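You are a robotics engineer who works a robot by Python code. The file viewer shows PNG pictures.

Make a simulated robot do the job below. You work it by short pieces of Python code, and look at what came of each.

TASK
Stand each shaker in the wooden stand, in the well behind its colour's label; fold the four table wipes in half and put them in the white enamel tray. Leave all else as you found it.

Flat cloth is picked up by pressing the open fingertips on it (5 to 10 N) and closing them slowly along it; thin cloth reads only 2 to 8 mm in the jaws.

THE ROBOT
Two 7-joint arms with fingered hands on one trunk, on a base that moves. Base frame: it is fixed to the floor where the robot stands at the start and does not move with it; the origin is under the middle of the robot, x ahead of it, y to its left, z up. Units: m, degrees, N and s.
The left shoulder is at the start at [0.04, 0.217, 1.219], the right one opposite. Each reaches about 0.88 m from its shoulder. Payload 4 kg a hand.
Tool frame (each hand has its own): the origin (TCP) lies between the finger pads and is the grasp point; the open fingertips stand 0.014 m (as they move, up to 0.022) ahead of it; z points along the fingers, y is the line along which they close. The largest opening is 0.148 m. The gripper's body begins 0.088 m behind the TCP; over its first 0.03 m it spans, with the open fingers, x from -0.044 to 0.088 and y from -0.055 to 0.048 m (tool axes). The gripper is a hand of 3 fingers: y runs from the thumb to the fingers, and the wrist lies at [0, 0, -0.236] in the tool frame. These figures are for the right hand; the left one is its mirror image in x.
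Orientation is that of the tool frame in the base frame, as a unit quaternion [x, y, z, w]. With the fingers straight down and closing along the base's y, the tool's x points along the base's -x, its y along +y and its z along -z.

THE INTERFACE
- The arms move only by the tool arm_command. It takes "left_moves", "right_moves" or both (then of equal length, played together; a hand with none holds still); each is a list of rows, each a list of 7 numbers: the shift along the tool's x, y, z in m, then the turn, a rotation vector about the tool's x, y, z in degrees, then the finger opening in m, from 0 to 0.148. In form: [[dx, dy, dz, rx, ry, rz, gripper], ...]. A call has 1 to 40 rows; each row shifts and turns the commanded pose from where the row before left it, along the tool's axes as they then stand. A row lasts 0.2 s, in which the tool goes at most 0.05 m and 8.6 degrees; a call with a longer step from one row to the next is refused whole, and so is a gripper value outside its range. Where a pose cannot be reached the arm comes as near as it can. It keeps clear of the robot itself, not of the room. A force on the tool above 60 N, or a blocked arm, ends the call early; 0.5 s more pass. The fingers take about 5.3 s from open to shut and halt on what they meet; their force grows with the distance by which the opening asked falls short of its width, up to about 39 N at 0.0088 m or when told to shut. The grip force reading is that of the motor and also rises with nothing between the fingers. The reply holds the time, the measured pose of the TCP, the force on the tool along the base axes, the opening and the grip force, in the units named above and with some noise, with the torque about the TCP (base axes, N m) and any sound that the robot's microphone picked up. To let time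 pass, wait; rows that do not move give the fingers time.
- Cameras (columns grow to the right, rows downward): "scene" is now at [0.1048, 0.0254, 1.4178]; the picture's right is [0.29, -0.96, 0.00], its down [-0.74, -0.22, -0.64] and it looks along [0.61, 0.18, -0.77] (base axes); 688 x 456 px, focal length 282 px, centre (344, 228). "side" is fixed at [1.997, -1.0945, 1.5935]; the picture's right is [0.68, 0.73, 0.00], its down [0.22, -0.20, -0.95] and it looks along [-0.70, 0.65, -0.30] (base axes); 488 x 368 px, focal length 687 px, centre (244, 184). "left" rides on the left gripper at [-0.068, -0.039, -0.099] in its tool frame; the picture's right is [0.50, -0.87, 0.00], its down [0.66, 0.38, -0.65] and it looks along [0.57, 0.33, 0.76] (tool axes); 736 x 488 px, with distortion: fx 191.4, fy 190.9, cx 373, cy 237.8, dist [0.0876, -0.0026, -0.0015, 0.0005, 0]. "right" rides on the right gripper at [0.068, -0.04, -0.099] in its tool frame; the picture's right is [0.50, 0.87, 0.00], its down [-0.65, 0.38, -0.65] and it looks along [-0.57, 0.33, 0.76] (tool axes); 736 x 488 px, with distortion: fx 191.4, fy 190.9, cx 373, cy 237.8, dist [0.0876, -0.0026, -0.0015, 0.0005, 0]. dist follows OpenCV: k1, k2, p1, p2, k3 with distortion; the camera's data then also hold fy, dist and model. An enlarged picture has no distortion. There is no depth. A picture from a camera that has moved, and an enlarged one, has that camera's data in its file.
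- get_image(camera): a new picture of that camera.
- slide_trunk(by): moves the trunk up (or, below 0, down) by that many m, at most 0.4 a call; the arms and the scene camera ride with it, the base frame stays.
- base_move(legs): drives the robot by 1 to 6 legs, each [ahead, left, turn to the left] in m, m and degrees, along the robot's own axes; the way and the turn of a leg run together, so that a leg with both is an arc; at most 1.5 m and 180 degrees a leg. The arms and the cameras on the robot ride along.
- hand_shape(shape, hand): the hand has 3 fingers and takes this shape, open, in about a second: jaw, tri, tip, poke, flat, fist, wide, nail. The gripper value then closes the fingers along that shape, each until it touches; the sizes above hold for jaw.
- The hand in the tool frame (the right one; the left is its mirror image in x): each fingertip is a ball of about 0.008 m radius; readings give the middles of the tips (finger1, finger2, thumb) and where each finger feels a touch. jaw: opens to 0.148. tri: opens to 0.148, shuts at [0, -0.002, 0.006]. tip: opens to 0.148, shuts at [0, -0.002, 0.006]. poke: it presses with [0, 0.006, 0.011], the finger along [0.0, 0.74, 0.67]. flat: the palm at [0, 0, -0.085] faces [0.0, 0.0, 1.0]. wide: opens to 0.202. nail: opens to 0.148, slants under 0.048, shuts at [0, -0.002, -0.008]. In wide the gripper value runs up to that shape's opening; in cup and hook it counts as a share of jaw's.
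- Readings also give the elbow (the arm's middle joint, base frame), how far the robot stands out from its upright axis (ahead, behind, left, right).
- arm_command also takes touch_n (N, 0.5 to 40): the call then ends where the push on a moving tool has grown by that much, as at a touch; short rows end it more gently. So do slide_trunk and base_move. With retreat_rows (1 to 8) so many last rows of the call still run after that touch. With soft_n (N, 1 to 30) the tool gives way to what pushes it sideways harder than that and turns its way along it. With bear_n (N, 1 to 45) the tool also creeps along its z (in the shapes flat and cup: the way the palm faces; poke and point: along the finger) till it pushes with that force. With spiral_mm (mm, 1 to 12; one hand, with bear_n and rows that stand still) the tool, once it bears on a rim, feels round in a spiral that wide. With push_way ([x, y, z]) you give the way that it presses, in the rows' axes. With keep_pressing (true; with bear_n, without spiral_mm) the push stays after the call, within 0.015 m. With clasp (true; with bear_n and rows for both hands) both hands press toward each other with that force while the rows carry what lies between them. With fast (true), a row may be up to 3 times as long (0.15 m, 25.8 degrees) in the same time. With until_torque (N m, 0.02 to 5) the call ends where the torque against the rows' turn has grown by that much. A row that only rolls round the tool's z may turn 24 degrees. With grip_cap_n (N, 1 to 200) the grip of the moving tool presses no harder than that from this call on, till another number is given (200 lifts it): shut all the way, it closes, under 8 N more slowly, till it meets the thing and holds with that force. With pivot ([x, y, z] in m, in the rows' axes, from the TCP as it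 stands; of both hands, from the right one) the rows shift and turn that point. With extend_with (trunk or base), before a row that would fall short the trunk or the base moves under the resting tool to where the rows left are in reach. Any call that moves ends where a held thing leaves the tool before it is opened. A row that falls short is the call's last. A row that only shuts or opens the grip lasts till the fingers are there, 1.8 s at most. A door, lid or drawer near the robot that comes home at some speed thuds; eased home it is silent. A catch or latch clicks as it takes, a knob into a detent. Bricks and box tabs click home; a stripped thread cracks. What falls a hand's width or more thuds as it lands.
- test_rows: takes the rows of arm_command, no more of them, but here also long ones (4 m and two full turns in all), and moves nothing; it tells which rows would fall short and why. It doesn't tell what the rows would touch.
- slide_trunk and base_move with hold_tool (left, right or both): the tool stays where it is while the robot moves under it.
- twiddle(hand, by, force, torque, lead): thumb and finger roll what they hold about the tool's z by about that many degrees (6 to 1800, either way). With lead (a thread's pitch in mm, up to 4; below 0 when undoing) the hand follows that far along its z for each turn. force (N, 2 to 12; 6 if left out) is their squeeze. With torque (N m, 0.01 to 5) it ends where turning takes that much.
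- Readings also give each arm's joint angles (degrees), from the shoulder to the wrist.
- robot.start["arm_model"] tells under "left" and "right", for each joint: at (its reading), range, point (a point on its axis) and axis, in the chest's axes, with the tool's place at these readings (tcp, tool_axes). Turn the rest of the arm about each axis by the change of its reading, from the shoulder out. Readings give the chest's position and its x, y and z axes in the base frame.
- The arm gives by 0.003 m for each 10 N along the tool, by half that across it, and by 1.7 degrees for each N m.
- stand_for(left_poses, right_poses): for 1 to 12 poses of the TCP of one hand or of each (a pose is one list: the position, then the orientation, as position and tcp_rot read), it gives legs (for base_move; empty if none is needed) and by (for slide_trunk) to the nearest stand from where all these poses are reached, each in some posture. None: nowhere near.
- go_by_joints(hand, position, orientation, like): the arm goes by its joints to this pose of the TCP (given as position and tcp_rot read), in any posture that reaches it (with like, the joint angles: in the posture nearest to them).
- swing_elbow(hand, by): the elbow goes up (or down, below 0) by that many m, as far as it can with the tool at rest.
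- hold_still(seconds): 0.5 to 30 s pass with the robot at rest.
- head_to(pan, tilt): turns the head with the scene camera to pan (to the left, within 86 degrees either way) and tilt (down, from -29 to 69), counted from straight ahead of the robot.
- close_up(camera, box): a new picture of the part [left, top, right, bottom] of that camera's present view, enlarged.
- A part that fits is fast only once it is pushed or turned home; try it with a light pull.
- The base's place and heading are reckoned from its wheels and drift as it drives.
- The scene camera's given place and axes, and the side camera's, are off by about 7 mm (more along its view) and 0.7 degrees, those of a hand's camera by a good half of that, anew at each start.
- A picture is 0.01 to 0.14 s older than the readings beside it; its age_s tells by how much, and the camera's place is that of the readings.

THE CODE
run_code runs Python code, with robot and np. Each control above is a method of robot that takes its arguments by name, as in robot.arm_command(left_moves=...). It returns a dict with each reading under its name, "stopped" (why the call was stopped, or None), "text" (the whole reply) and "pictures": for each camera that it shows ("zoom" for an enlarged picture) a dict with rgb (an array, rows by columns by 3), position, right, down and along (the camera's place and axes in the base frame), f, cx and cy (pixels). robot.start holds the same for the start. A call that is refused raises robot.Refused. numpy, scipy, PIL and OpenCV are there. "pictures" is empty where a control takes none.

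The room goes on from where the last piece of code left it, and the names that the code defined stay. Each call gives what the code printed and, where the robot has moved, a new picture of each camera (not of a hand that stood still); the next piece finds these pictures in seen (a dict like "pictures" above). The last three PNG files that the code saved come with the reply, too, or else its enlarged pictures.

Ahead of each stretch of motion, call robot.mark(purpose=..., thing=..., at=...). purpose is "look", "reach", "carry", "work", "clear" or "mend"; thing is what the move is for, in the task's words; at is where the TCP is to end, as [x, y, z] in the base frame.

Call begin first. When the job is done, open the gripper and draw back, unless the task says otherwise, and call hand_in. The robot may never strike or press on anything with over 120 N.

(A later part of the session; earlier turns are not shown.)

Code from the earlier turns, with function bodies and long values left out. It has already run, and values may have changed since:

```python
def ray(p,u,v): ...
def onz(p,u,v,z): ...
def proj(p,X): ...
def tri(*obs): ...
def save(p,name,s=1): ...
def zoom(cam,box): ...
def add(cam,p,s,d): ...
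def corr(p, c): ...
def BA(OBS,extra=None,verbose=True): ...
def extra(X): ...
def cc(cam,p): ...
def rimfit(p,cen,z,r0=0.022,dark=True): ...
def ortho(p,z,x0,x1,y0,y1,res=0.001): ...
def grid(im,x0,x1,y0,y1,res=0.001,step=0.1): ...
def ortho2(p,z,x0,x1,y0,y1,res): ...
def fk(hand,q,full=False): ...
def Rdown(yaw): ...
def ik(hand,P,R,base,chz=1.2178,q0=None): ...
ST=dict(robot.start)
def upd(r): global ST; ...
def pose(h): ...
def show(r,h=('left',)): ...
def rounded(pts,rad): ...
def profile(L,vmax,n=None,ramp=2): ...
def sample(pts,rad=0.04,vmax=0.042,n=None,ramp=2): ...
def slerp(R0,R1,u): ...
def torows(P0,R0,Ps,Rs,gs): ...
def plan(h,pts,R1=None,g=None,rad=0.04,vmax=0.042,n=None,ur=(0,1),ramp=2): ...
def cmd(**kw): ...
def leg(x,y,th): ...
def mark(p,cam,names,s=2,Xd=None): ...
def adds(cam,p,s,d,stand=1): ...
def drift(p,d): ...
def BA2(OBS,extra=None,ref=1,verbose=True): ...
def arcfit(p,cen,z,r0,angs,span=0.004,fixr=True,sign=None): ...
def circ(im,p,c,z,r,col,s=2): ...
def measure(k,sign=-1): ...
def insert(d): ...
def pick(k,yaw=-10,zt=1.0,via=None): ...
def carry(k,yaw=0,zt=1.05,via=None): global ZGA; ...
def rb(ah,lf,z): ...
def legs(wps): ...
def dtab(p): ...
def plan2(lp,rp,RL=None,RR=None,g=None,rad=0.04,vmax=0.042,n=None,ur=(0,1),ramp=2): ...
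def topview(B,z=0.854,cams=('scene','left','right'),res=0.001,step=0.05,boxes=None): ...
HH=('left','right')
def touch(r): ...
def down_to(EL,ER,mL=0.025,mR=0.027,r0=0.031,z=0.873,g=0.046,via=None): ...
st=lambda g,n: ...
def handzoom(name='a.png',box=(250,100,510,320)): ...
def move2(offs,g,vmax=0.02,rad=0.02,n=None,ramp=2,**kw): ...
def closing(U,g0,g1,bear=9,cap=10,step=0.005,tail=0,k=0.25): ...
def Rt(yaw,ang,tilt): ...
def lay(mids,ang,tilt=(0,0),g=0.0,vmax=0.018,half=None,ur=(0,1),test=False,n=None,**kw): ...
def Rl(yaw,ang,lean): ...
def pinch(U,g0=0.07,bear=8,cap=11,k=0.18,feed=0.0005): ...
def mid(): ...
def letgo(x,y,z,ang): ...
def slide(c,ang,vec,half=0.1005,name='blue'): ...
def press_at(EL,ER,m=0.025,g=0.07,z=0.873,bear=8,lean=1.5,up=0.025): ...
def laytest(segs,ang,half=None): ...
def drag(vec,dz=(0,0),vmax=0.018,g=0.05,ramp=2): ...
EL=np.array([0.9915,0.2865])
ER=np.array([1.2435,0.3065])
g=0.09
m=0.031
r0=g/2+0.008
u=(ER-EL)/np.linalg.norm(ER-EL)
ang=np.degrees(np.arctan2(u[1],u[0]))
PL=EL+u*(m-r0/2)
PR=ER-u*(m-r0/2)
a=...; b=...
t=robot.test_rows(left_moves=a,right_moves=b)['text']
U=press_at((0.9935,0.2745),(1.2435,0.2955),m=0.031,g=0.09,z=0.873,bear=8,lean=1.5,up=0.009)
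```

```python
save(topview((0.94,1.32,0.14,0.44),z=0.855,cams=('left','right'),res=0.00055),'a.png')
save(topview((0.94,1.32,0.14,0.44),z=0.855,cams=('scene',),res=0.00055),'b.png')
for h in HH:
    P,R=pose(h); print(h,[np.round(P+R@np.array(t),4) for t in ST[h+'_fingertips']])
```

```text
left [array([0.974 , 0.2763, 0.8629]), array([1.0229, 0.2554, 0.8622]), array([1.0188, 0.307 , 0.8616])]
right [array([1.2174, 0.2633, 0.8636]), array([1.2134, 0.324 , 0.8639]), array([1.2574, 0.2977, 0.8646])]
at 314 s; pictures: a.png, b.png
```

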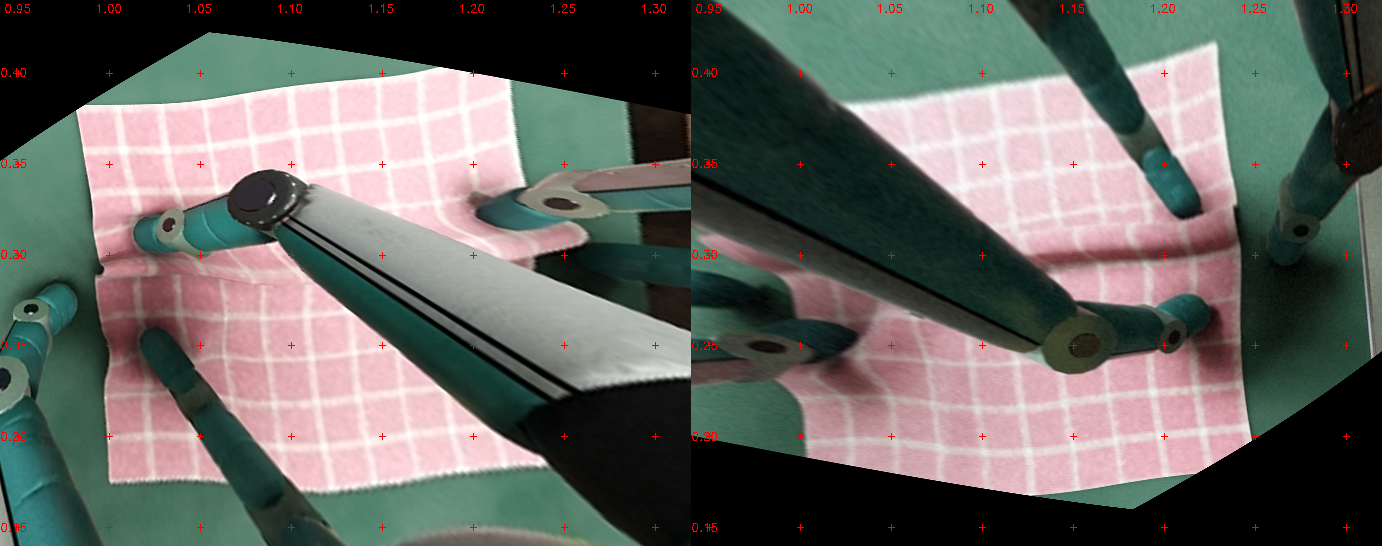

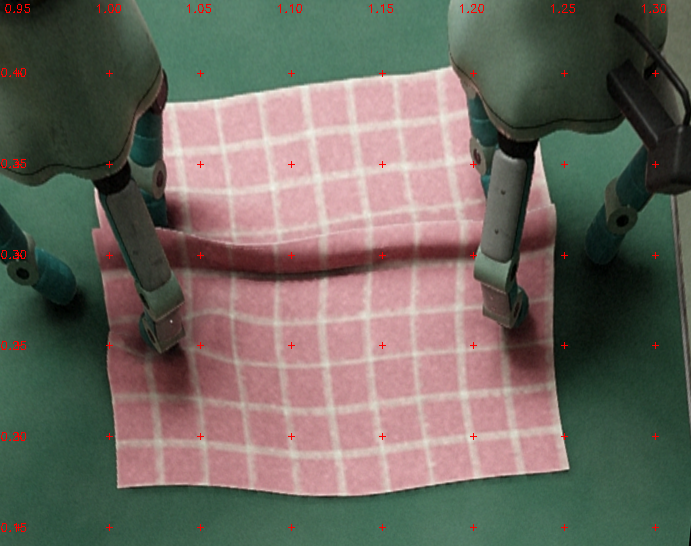

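```python
r=cmd(left_moves=st(0.048,4),right_moves=st(0.0515,4),bear_n=9); show(r,HH); touch(r)
if not r['stopped']:
    r=pinch(U,g0=0.05,bear=9,cap=11,feed=0.0003)
save(zoom('scene',[260,160,400,262]),'a.png')
save(np.hstack([zoom('left',[290,140,480,310])['rgb'],zoom('right',[290,140,480,310])['rgb']]),'c.png')
```

```text
t=315.3 stopped=stopped in row 1 (left hand): the held thing left the tool; the commanded pose is now the measured one base=[1.1918, -0.3044, 91.8]
 left P=[1.0071 0.2797 0.8681] yaw=154.8 z=[-0.021  0.015 -1.   ] F=[-2.2, -1.5, 5.5] M=[0.08, -0.07, -0.03] w=0.0464 gf=0.1 q=[86.2, 24.2, -104.7, 73.8, -116.2, 87.5, -2.3] el=[0.835, 0.07, 1.186]
 right P=[1.2319 0.2954 0.8684] yaw=94.8 z=[ 0.01  -0.001 -1.   ] F=[1.6, -0.6, 3.7] M=[0.01, 0.12, 0.02] w=0.0499 gf=0.1 q=[80.6, 11.5, -93.8, 62.7, -125.7, 97.2, 109.7] el=[1.434, 0.105, 1.155]
['left_fingertips: [[-0.027, 0.0168, 0.006], [0.0245, 0.0144, 0.005], [0.0003, -0.0315, 0.0059]]', 'right_fingertips: [[0.0282, 0.0158, 0.0061], [-0.0283, 0.0165, 0.0062], [-0.0008, -0.0334, 0.0062]]']
at 316 s; pictures: scene, side, a.png, c.png
```

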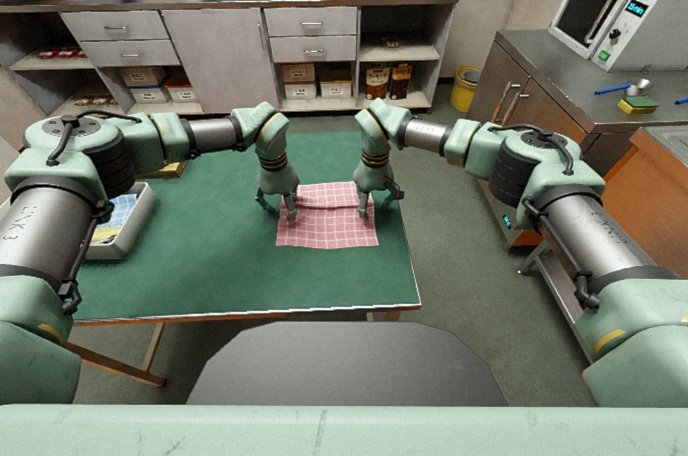

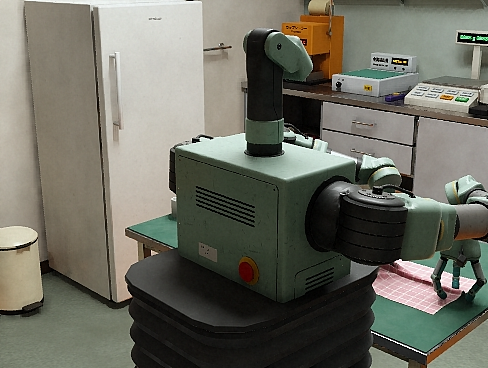

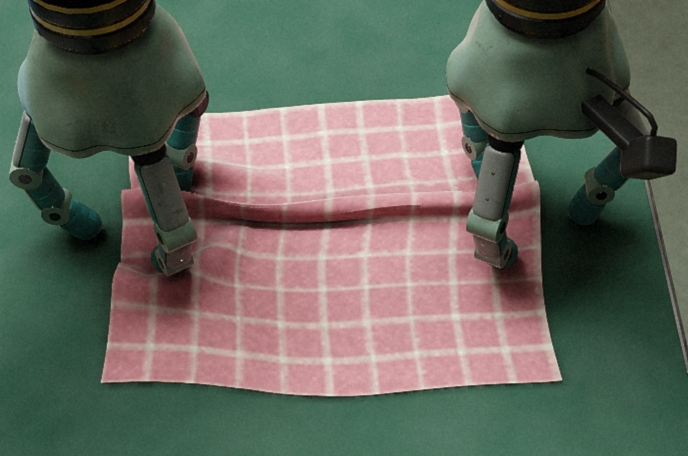

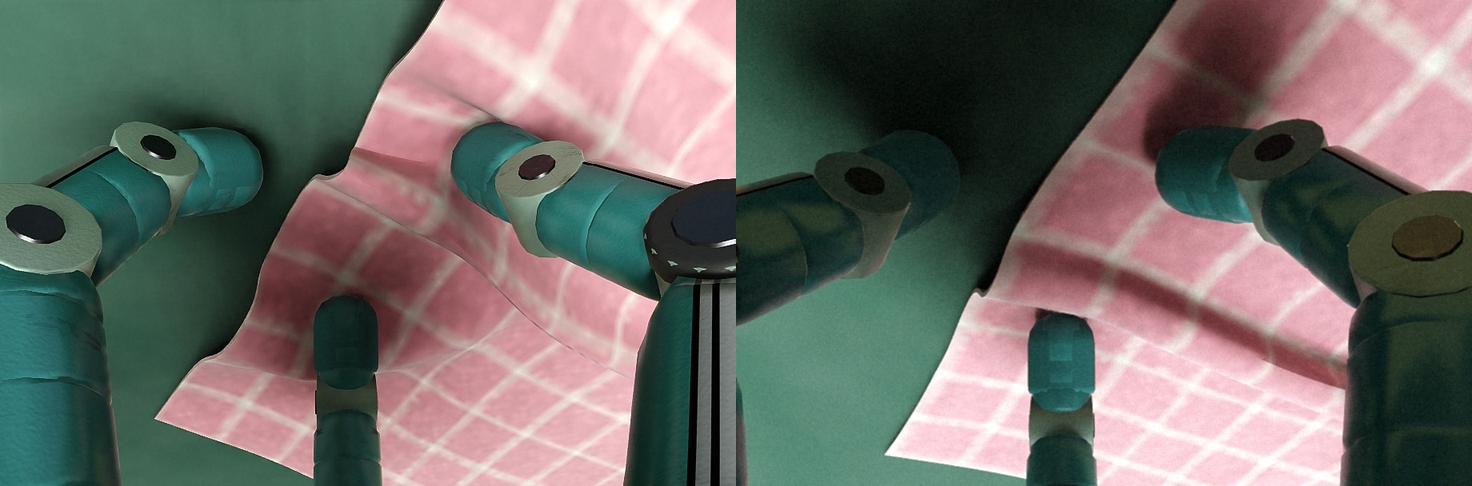

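```python
r=pinch(U,g0=0.045,bear=9,cap=11,feed=0.0005)
save(zoom('scene',[260,160,400,262]),'a.png')
save(np.hstack([zoom('left',[290,140,480,310])['rgb'],zoom('right',[290,140,480,310])['rgb']]),'c.png')
```

```text
t=325.0 stopped=None base=[1.1918, -0.3043, 91.8]
 left P=[1.0174 0.2804 0.8659] yaw=154.7 z=[-0.021  0.015 -1.   ] F=[1.5, 0.0, 5.4] M=[0.05, -0.07, 0.0] w=0.0195 gf=11.2 q=[85.8, 23.0, -104.6, 73.0, -116.2, 87.4, -1.9] el=[0.843, 0.073, 1.184]
 right P=[1.2239 0.2949 0.8657] yaw=94.8 z=[ 0.008  0.003 -1.   ] F=[-0.2, 1.0, 8.4] M=[-0.05, 0.11, 0.02] w=0.0121 gf=11.0 q=[80.2, 10.3, -93.8, 61.9, -126.0, 96.8, 110.3] el=[1.427, 0.105, 1.153]
['left_fingertips: [[0.0038, -0.0001, 0.0021], [0.0163, 0.0095, 0.0028], [0.0002, -0.015, 0.0038]]', 'right_fingertips: [[0.0103, 0.0065, 0.0022], [-0.0075, 0.0052, 0.0042], [0.0, -0.0062, 0.0039]]', 'right_touch: [-, -, [0.0024, -0.0081, 0.0136]]']
at 325 s; pictures: scene, right, left, side, a.png, c.png
```

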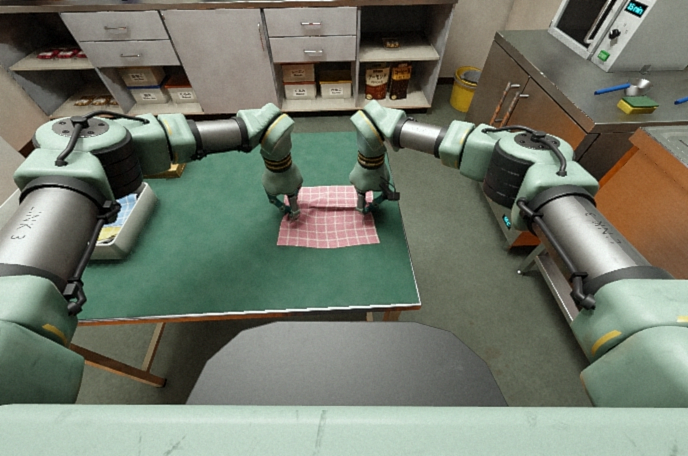

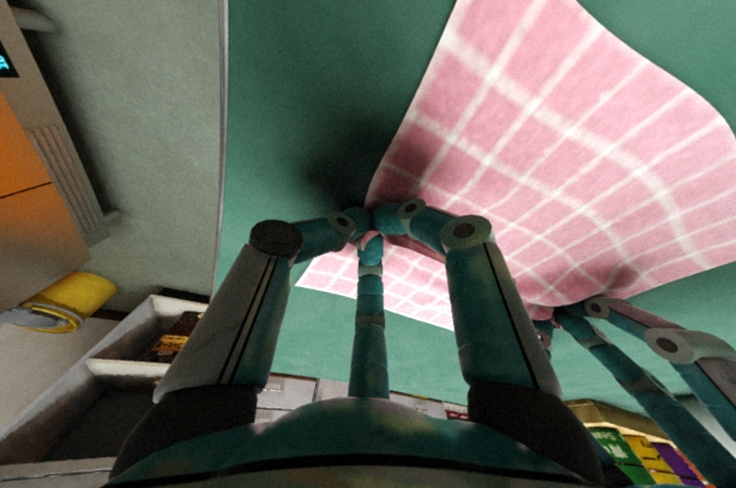

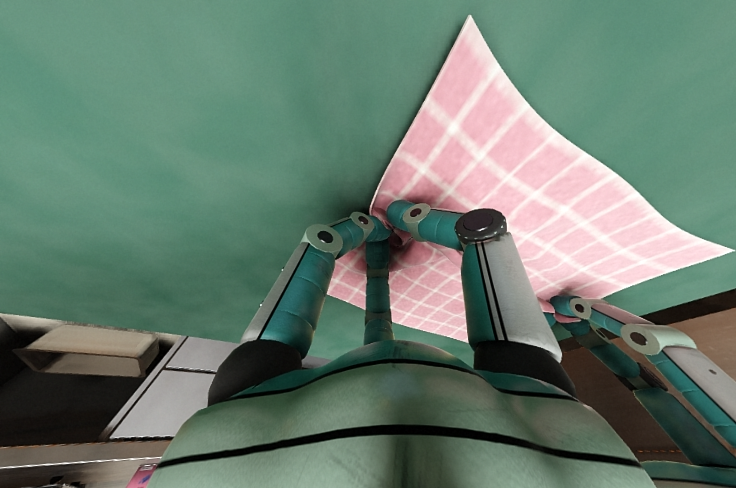

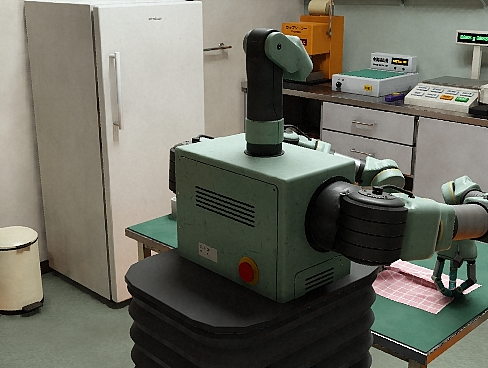

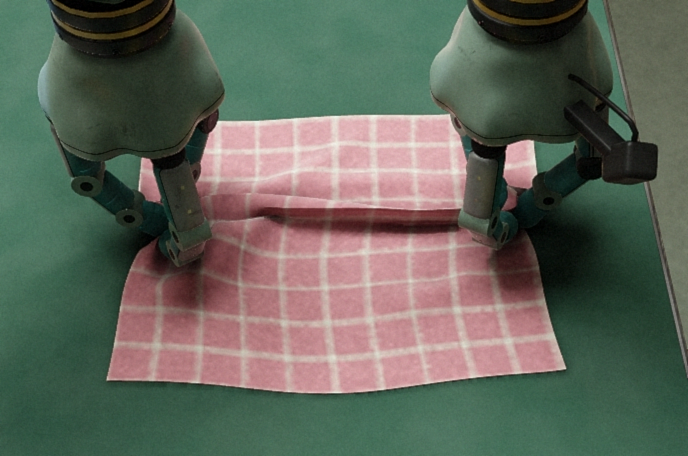

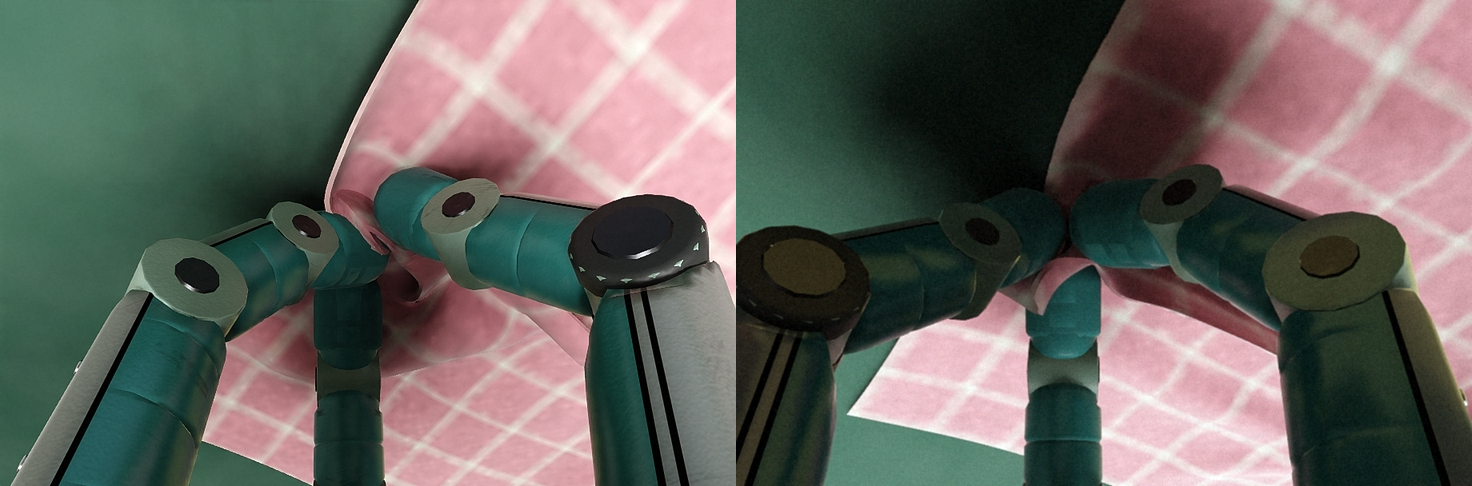

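```python
r=move2([[0,0,0.035]],0.0,vmax=0.008,ramp=3)
save(zoom('scene',[260,155,400,257]),'a.png')
save(np.hstack([zoom('left',[290,140,480,310])['rgb'],zoom('right',[290,140,480,310])['rgb']]),'c.png')
save(zoom('right',[500,250,640,370]),'b.png')
```

```text
t=327.6 stopped=None base=[1.1918, -0.3043, 91.8]
 left P=[1.0161 0.2801 0.8977] yaw=154.8 z=[-0.024  0.013 -1.   ] F=[0.0, -0.3, -0.6] M=[0.07, -0.01, -0.02] w=0.0121 gf=10.8 q=[89.4, 23.9, -104.6, 75.4, -115.2, 90.4, -2.2] el=[0.838, 0.072, 1.205]
 right P=[1.2242 0.295  0.8959] yaw=94.8 z=[ 0.011  0.    -1.   ] F=[0.7, 0.3, 0.2] M=[-0.03, 0.12, -0.01] w=0.0109 gf=11.2 q=[83.4, 11.2, -93.8, 64.3, -125.0, 99.8, 110.2] el=[1.432, 0.108, 1.173]
['left_fingertips: [[0.0042, 0.0, 0.0047], [0.0161, 0.0086, 0.0039], [0.0, -0.0156, 0.0049]]', 'right_fingertips: [[0.0103, 0.0056, 0.0019], [-0.0075, 0.0052, 0.0042], [0.0003, -0.0077, 0.0037]]']
at 328 s; pictures: scene, right, left, side, a.png, c.png, b.png
```

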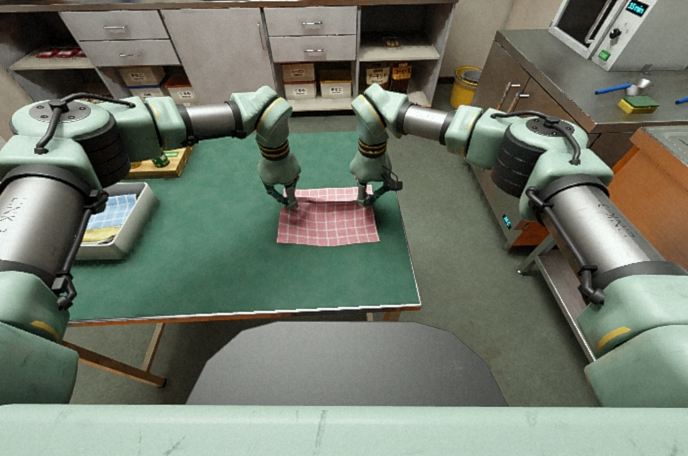

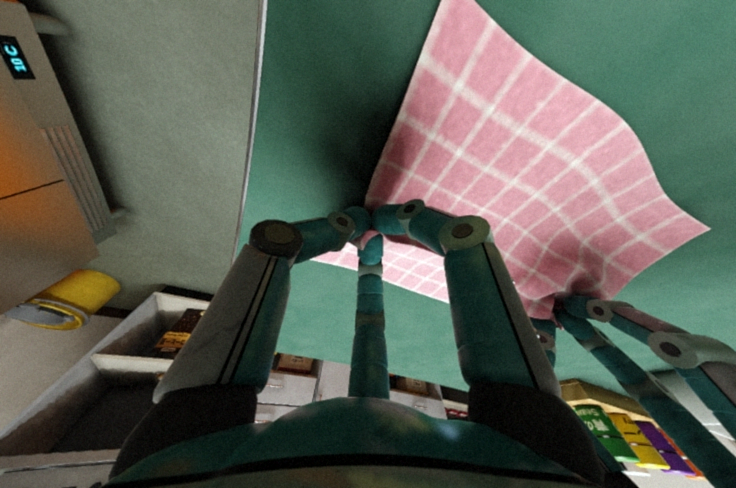

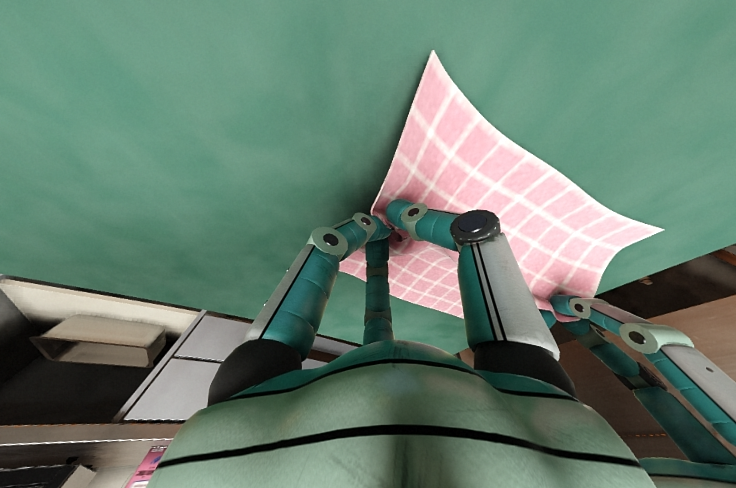

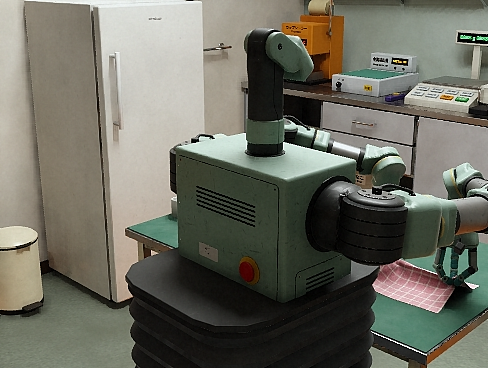

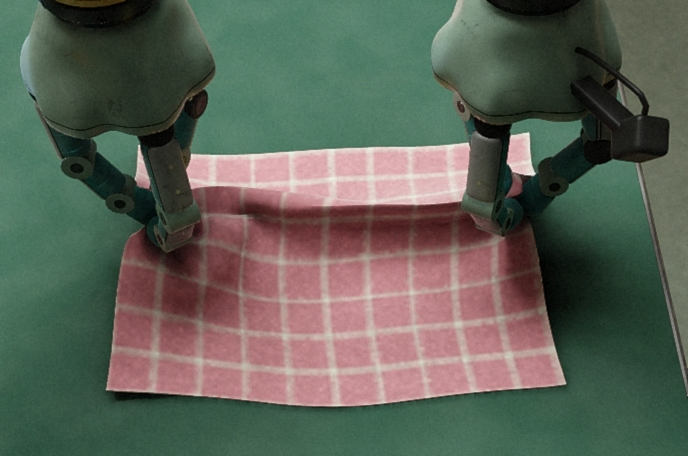

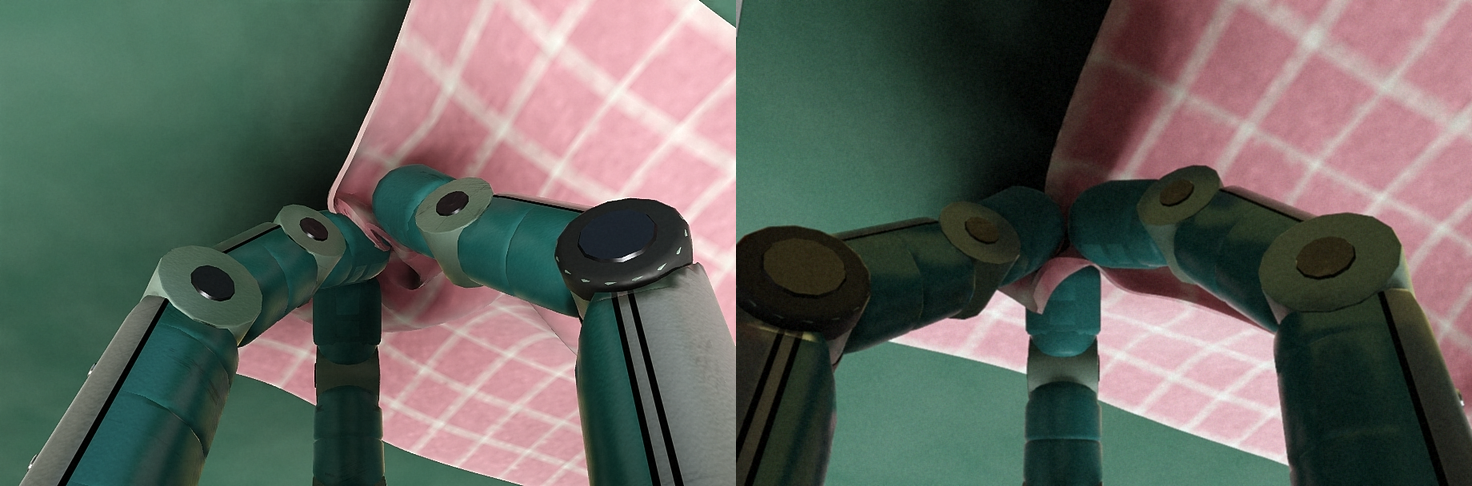

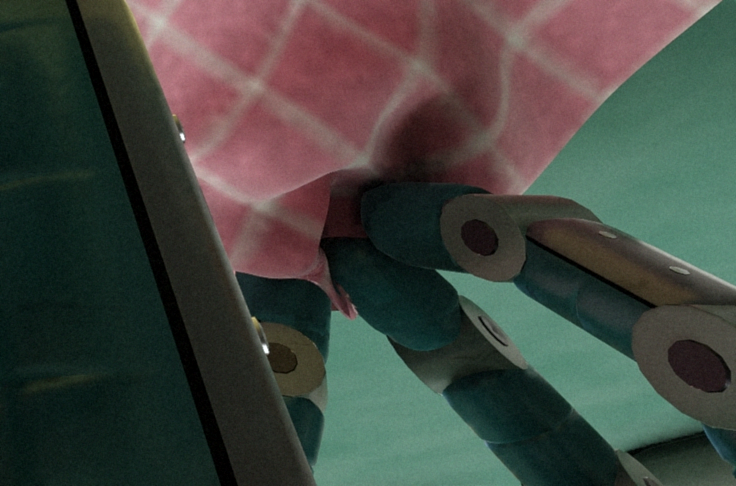

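```python
M=mid(); T=np.array([1.135,0.265,1.04])
robot.mark(purpose='carry',thing='pink wipe',at=[1.03,0.26,1.04])
r=lay([M+[0,0,0.085],T],2.4,tilt=(6,6),vmax=0.02,half=0.1053,ur=(0.2,1))
zs=zoom('scene',[250,130,410,262]); zd=zoom('side',[360,170,488,300]); zl=zoom('left',[250,90,520,330]); zr=zoom('right',[250,90,520,330])
save(zs,'a.png',1.5); save(zd,'b.png',2); save(np.hstack([zl['rgb'],zr['rgb']]),'c.png')
```

```text
t=330.3 stopped=None base=[1.1918, -0.3043, 91.8]
 left P=[1.0296 0.2605 1.0399] yaw=152.6 z=[-0.006  0.102 -0.995] F=[0.3, 0.7, -0.9] M=[-0.1, 0.03, 0.0] w=0.0121 gf=11.1 q=[104.3, 27.9, -101.9, 88.6, -113.0, 98.8, -0.2] el=[0.815, 0.054, 1.294]
 right P=[1.2409 0.2694 1.0407] yaw=92.3 z=[-0.005  0.104 -0.995] F=[-0.5, 0.6, -0.4] M=[-0.09, -0.05, -0.03] w=0.0109 gf=10.6 q=[97.5, 19.5, -90.7, 84.0, -124.0, 109.2, 119.0] el=[1.485, 0.1, 1.263]
['left_fingertips: [[0.0042, 0.0, 0.0047], [0.0161, 0.0086, 0.0039], [0.0, -0.0156, 0.0049]]', 'right_fingertips: [[0.0103, 0.0056, 0.0019], [-0.0075, 0.0052, 0.0042], [0.0003, -0.0077, 0.0037]]']
at 331 s; pictures: scene, right, left, side, a.png, b.png, c.png
```

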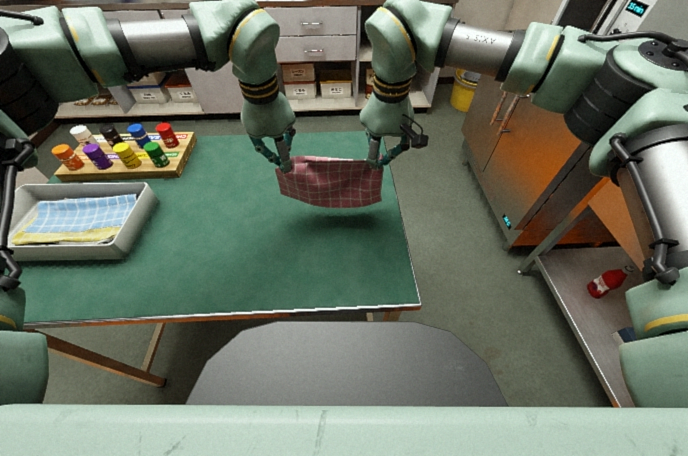

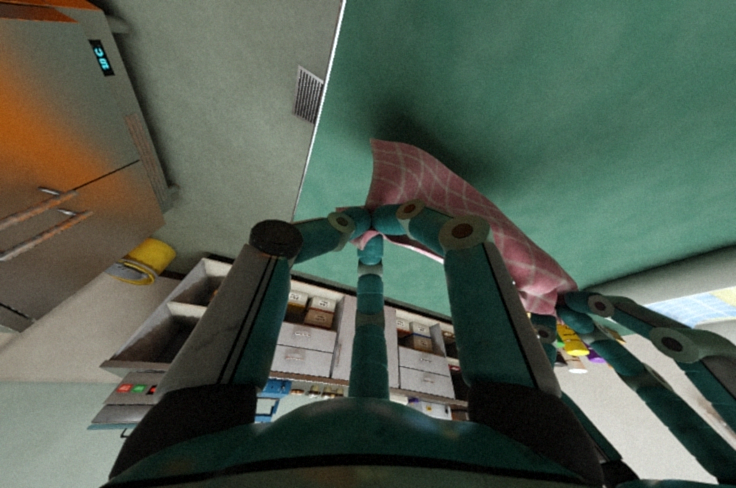

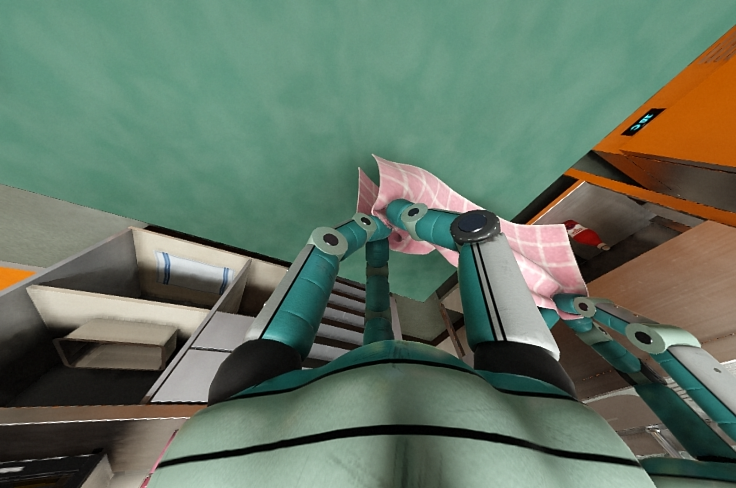

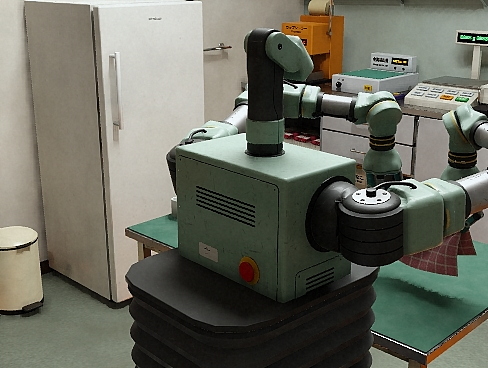

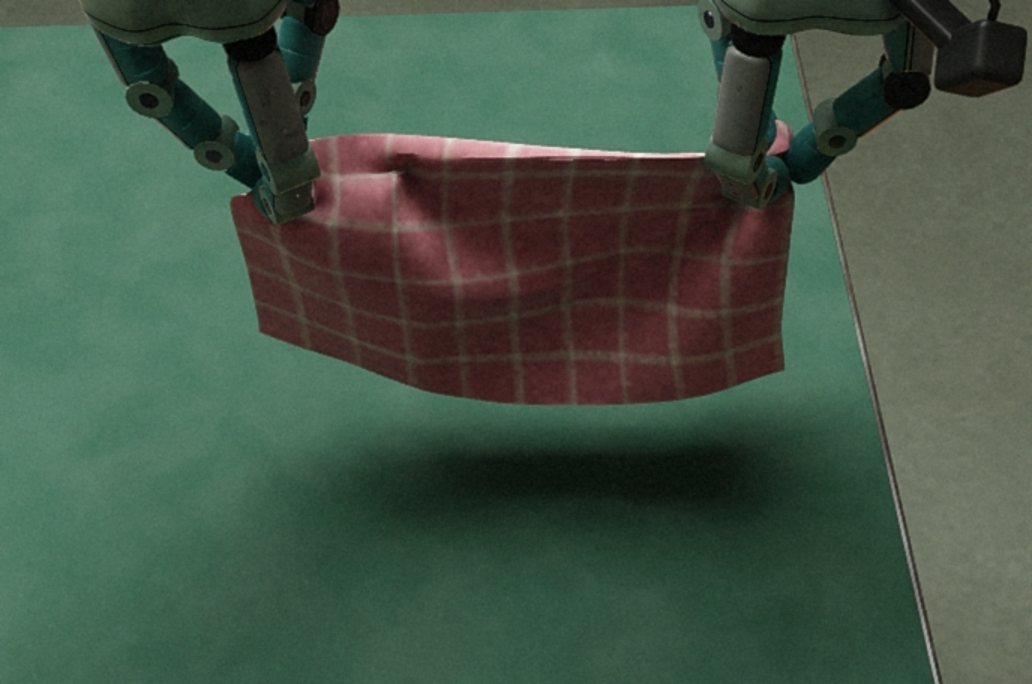

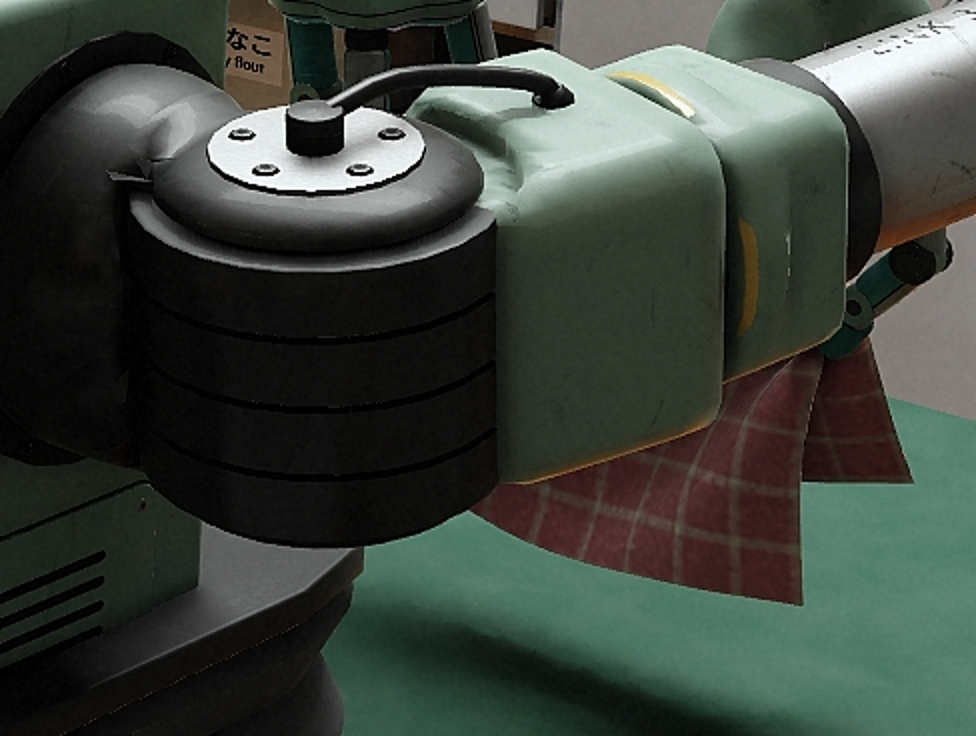

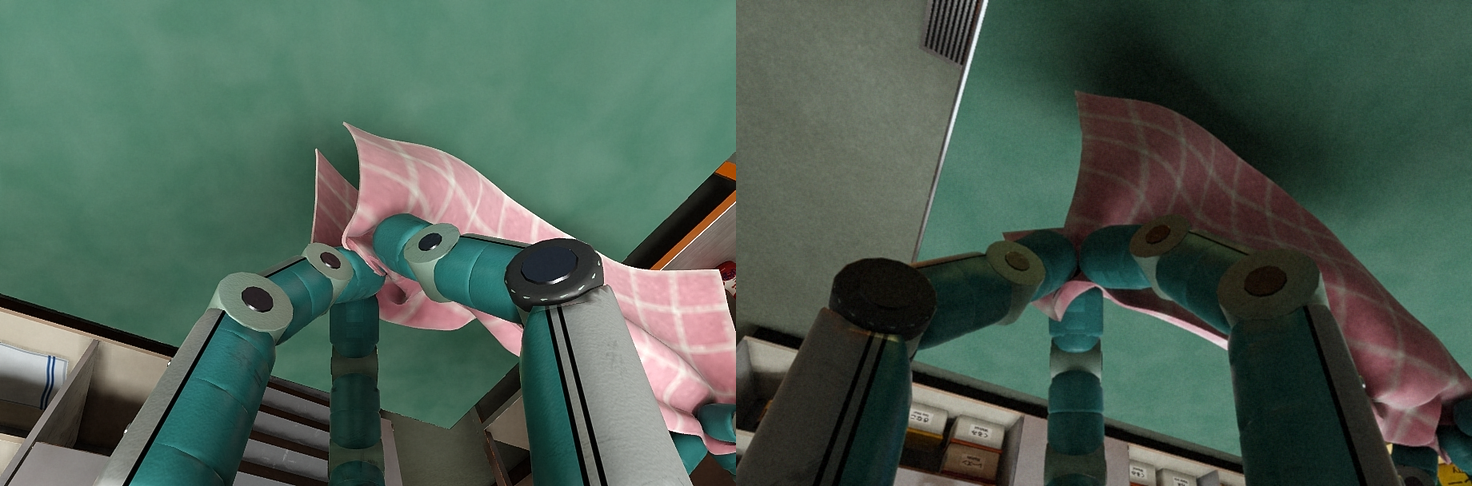

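```python
S,L,Rr,D=cc('scene',zs),cc('left',zl),cc('right',zr),cc('side',zd)
PLh,PRh=pose('left')[0],pose('right')[0]
NR=tri((S,522,247),(Rr,340,91)); print('NR',NR,NR[0]-PRh,np.linalg.norm(NR[0]-PRh))
FR=tri((L,720,270),(Rr,267,233)); print('FR',FR,FR[0]-PRh,np.linalg.norm(FR[0]-PRh))
NL=tri((S,173,221),(L,316,149)); print('NL',NL,NL[0]-PLh,np.linalg.norm(NL[0]-PLh))
o,d=ray(L,344,122); d=d/np.linalg.norm(d)
for s in (0.17,0.18,0.19,0.2,0.21,0.22):
    X=o+d*s; print(s,X-PLh,np.linalg.norm(X-PLh).round(4),np.linalg.norm(X-FR[0]).round(4))
print('near hem len',np.linalg.norm(NL[0]-NR[0]))
save(zoom('left',[340,140,460,260]),'a.png',1.5)
```

```text
NR (array([1.2551, 0.2613, 0.9245]), [0.0009, 0.0009]) [ 0.0142 -0.0081 -0.1162] 0.1173918824763946
FR (array([1.2533, 0.3352, 0.9548]), [0.0006, 0.0006]) [ 0.0124  0.0658 -0.0859] 0.10893143694948211
NL (array([1.0133, 0.2647, 0.9364]), [0.0016, 0.0016]) [-0.0163  0.0042 -0.1035] 0.10487316153736652
0.17 [-0.0199  0.0297 -0.0566] 0.0669 0.2494
0.18 [-0.0183  0.0282 -0.0664] 0.0744 0.2472
0.19 [-0.0168  0.0266 -0.0761] 0.0824 0.2455
0.2 [-0.0153  0.0251 -0.0859] 0.0908 0.2441
0.21 [-0.0138  0.0236 -0.0957] 0.0995 0.2432
0.22 [-0.0122  0.022  -0.1054] 0.1084 0.2426
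near hem len 0.24208581245938635
at 331 s; pictures: a.png
```

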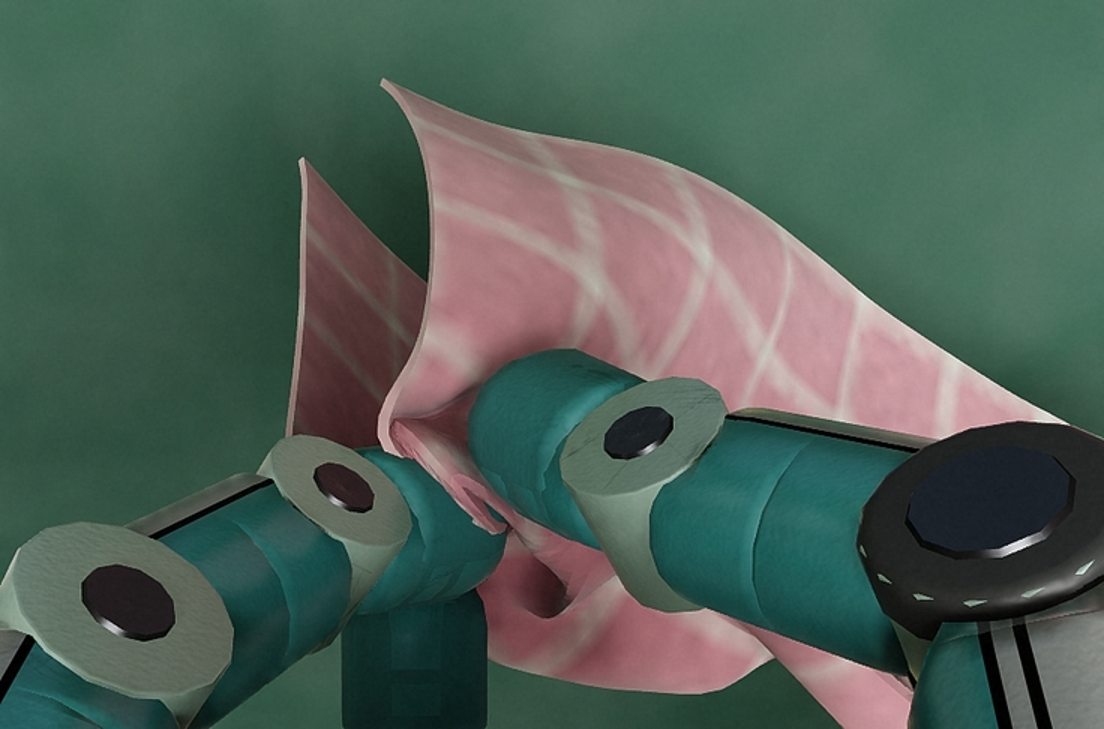

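```python
save(topview((0.28,0.80,-0.06,0.50),z=0.912,cams=('scene',),res=0.0008),'a.png')
save(topview((0.55,1.40,-0.10,0.15),z=0.853,cams=('scene',),res=0.0008),'b.png')
```

```text
at 331 s; pictures: a.png, b.png
```

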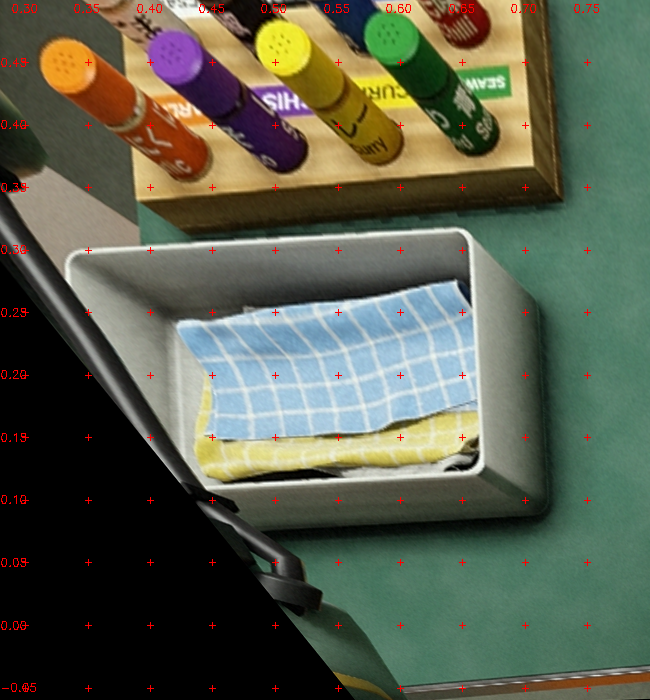

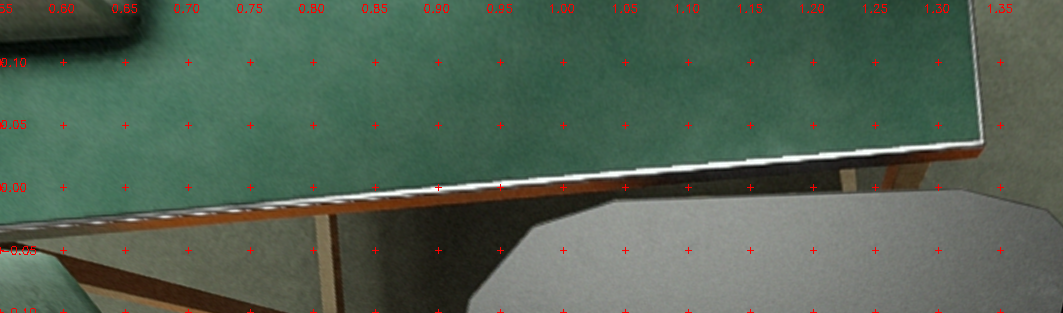

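```python
robot.mark(purpose='carry',thing='pink wipe',at=[0.395,0.233,1.04])
r=upd(robot.base_move(legs=[leg(0.563,-0.332,92.6)])); show(r,HH); touch(r); print(mid())
save(topview((0.28,0.75,0.05,0.50),z=0.912,cams=('scene','left'),res=0.0007),'b.png')
save(zoom('side',[150,120,330,255]),'a.png',2)
```

```text
t=335.1 stopped=None base=[0.5692, -0.3317, 92.7]
 left P=[0.407  0.2292 1.0403] yaw=153.3 z=[-0.008  0.103 -0.995] F=[-0.4, -0.4, -1.2] M=[0.09, -0.1, -0.01] w=0.0121 gf=11.3 q=[104.3, 27.9, -101.9, 88.8, -113.0, 98.8, -0.1] el=[0.193, 0.02, 1.294]
 right P=[0.6179 0.2414 1.0404] yaw=93.1 z=[-0.008  0.104 -0.995] F=[0.6, 0.3, 0.0] M=[-0.05, 0.13, 0.02] w=0.0109 gf=10.9 q=[97.5, 19.5, -90.7, 84.0, -123.9, 109.2, 118.9] el=[0.862, 0.075, 1.263]
['left_fingertips: [[0.0042, 0.0, 0.0047], [0.0161, 0.0086, 0.0039], [0.0, -0.0156, 0.0049]]', 'right_fingertips: [[0.0103, 0.0056, 0.0019], [-0.0075, 0.0052, 0.0042], [0.0003, -0.0077, 0.0037]]']
[0.5124 0.2353 1.0404]
at 336 s; pictures: scene, right, left, side, b.png, a.png
```

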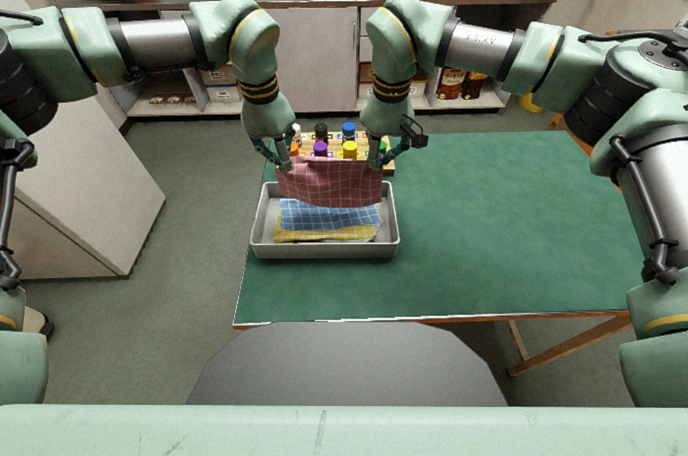

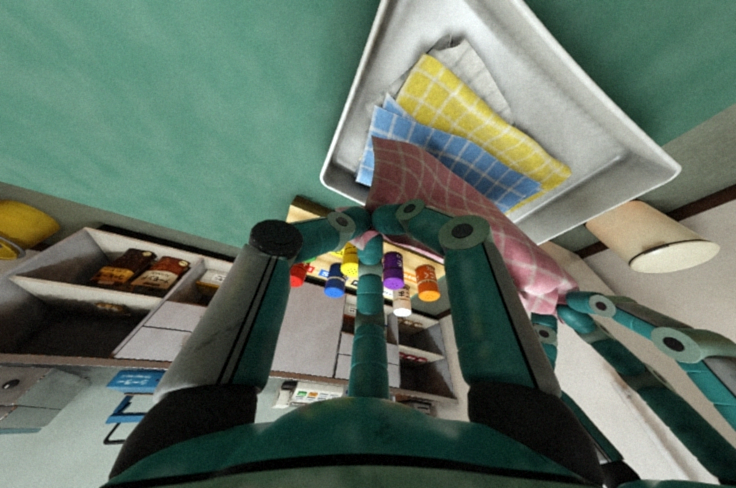

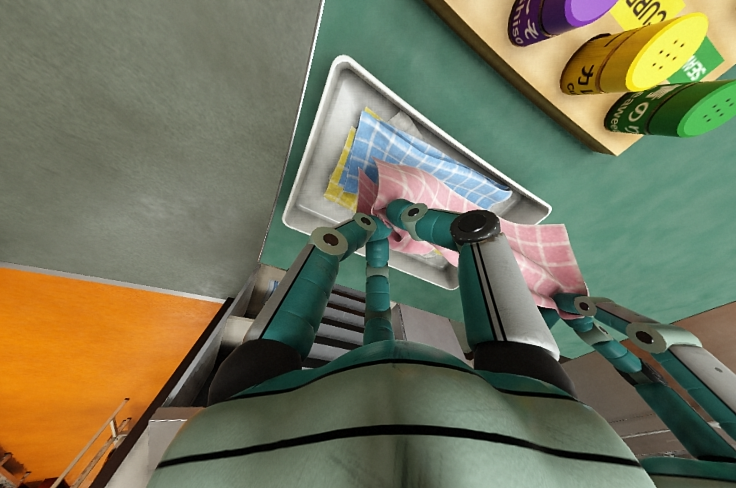

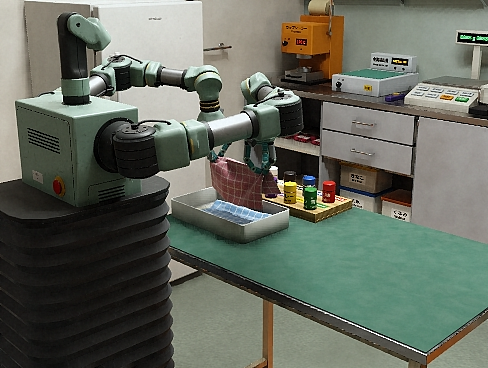

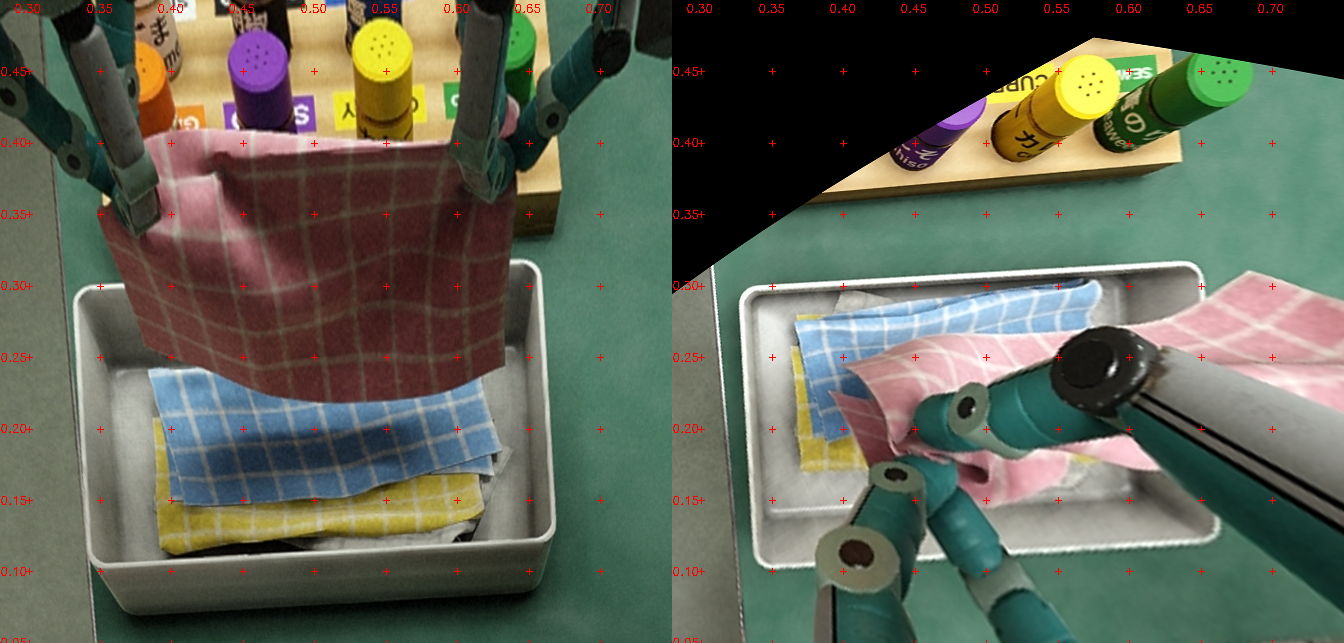

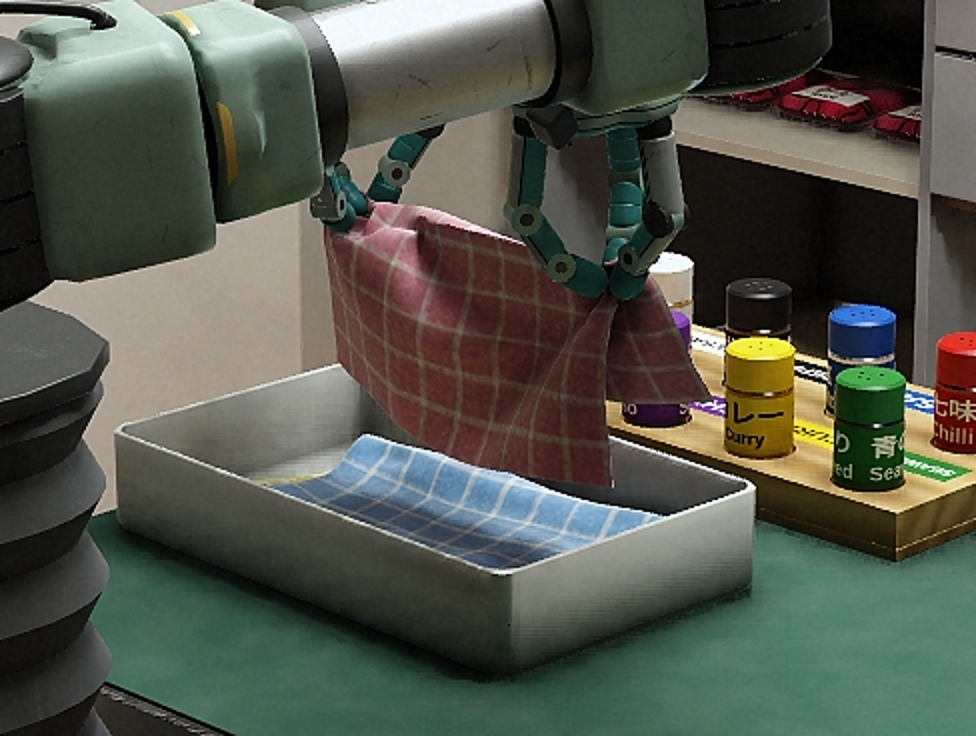

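```python
robot.mark(purpose='carry',thing='pink wipe',at=[0.396,0.17,0.915])
r=lay([(0.494,0.312,1.045),(0.494,0.30,1.022),(0.496,0.268,1.0)],3.4,tilt=(14,6),vmax=0.018,ur=(0,0.6))
zs=zoom('scene',[240,140,410,262]); zl=zoom('left',[250,90,620,330]); zr=zoom('right',[250,90,620,330])
save(zs,'a.png'); save(zoom('side',[160,130,320,250]),'b.png',2); save(np.hstack([zl['rgb'],zr['rgb']]),'c.png')
```

```text
t=338.6 stopped=None base=[0.5691, -0.3317, 92.7]
 left P=[0.3882 0.2619 0.9996] yaw=154.1 z=[-0.01   0.243 -0.97 ] F=[-0.5, 0.1, -1.6] M=[0.05, -0.08, -0.02] w=0.0121 gf=10.9 q=[99.4, 30.1, -102.4, 90.2, -120.9, 89.5, 5.5] el=[0.18, 0.019, 1.265]
 right P=[0.5991 0.2745 1.0004] yaw=93.6 z=[-0.006  0.104 -0.995] F=[0.6, 0.5, 0.6] M=[-0.08, 0.15, 0.03] w=0.0109 gf=11.5 q=[93.6, 14.5, -92.2, 73.1, -124.5, 104.4, 115.0] el=[0.83, 0.083, 1.238]
['left_fingertips: [[0.0042, 0.0, 0.0047], [0.0161, 0.0086, 0.0039], [0.0, -0.0156, 0.0049]]', 'right_fingertips: [[0.0103, 0.0056, 0.0019], [-0.0075, 0.0052, 0.0042], [0.0003, -0.0077, 0.0037]]']
at 339 s; pictures: scene, right, left, side, a.png, b.png, c.png
```

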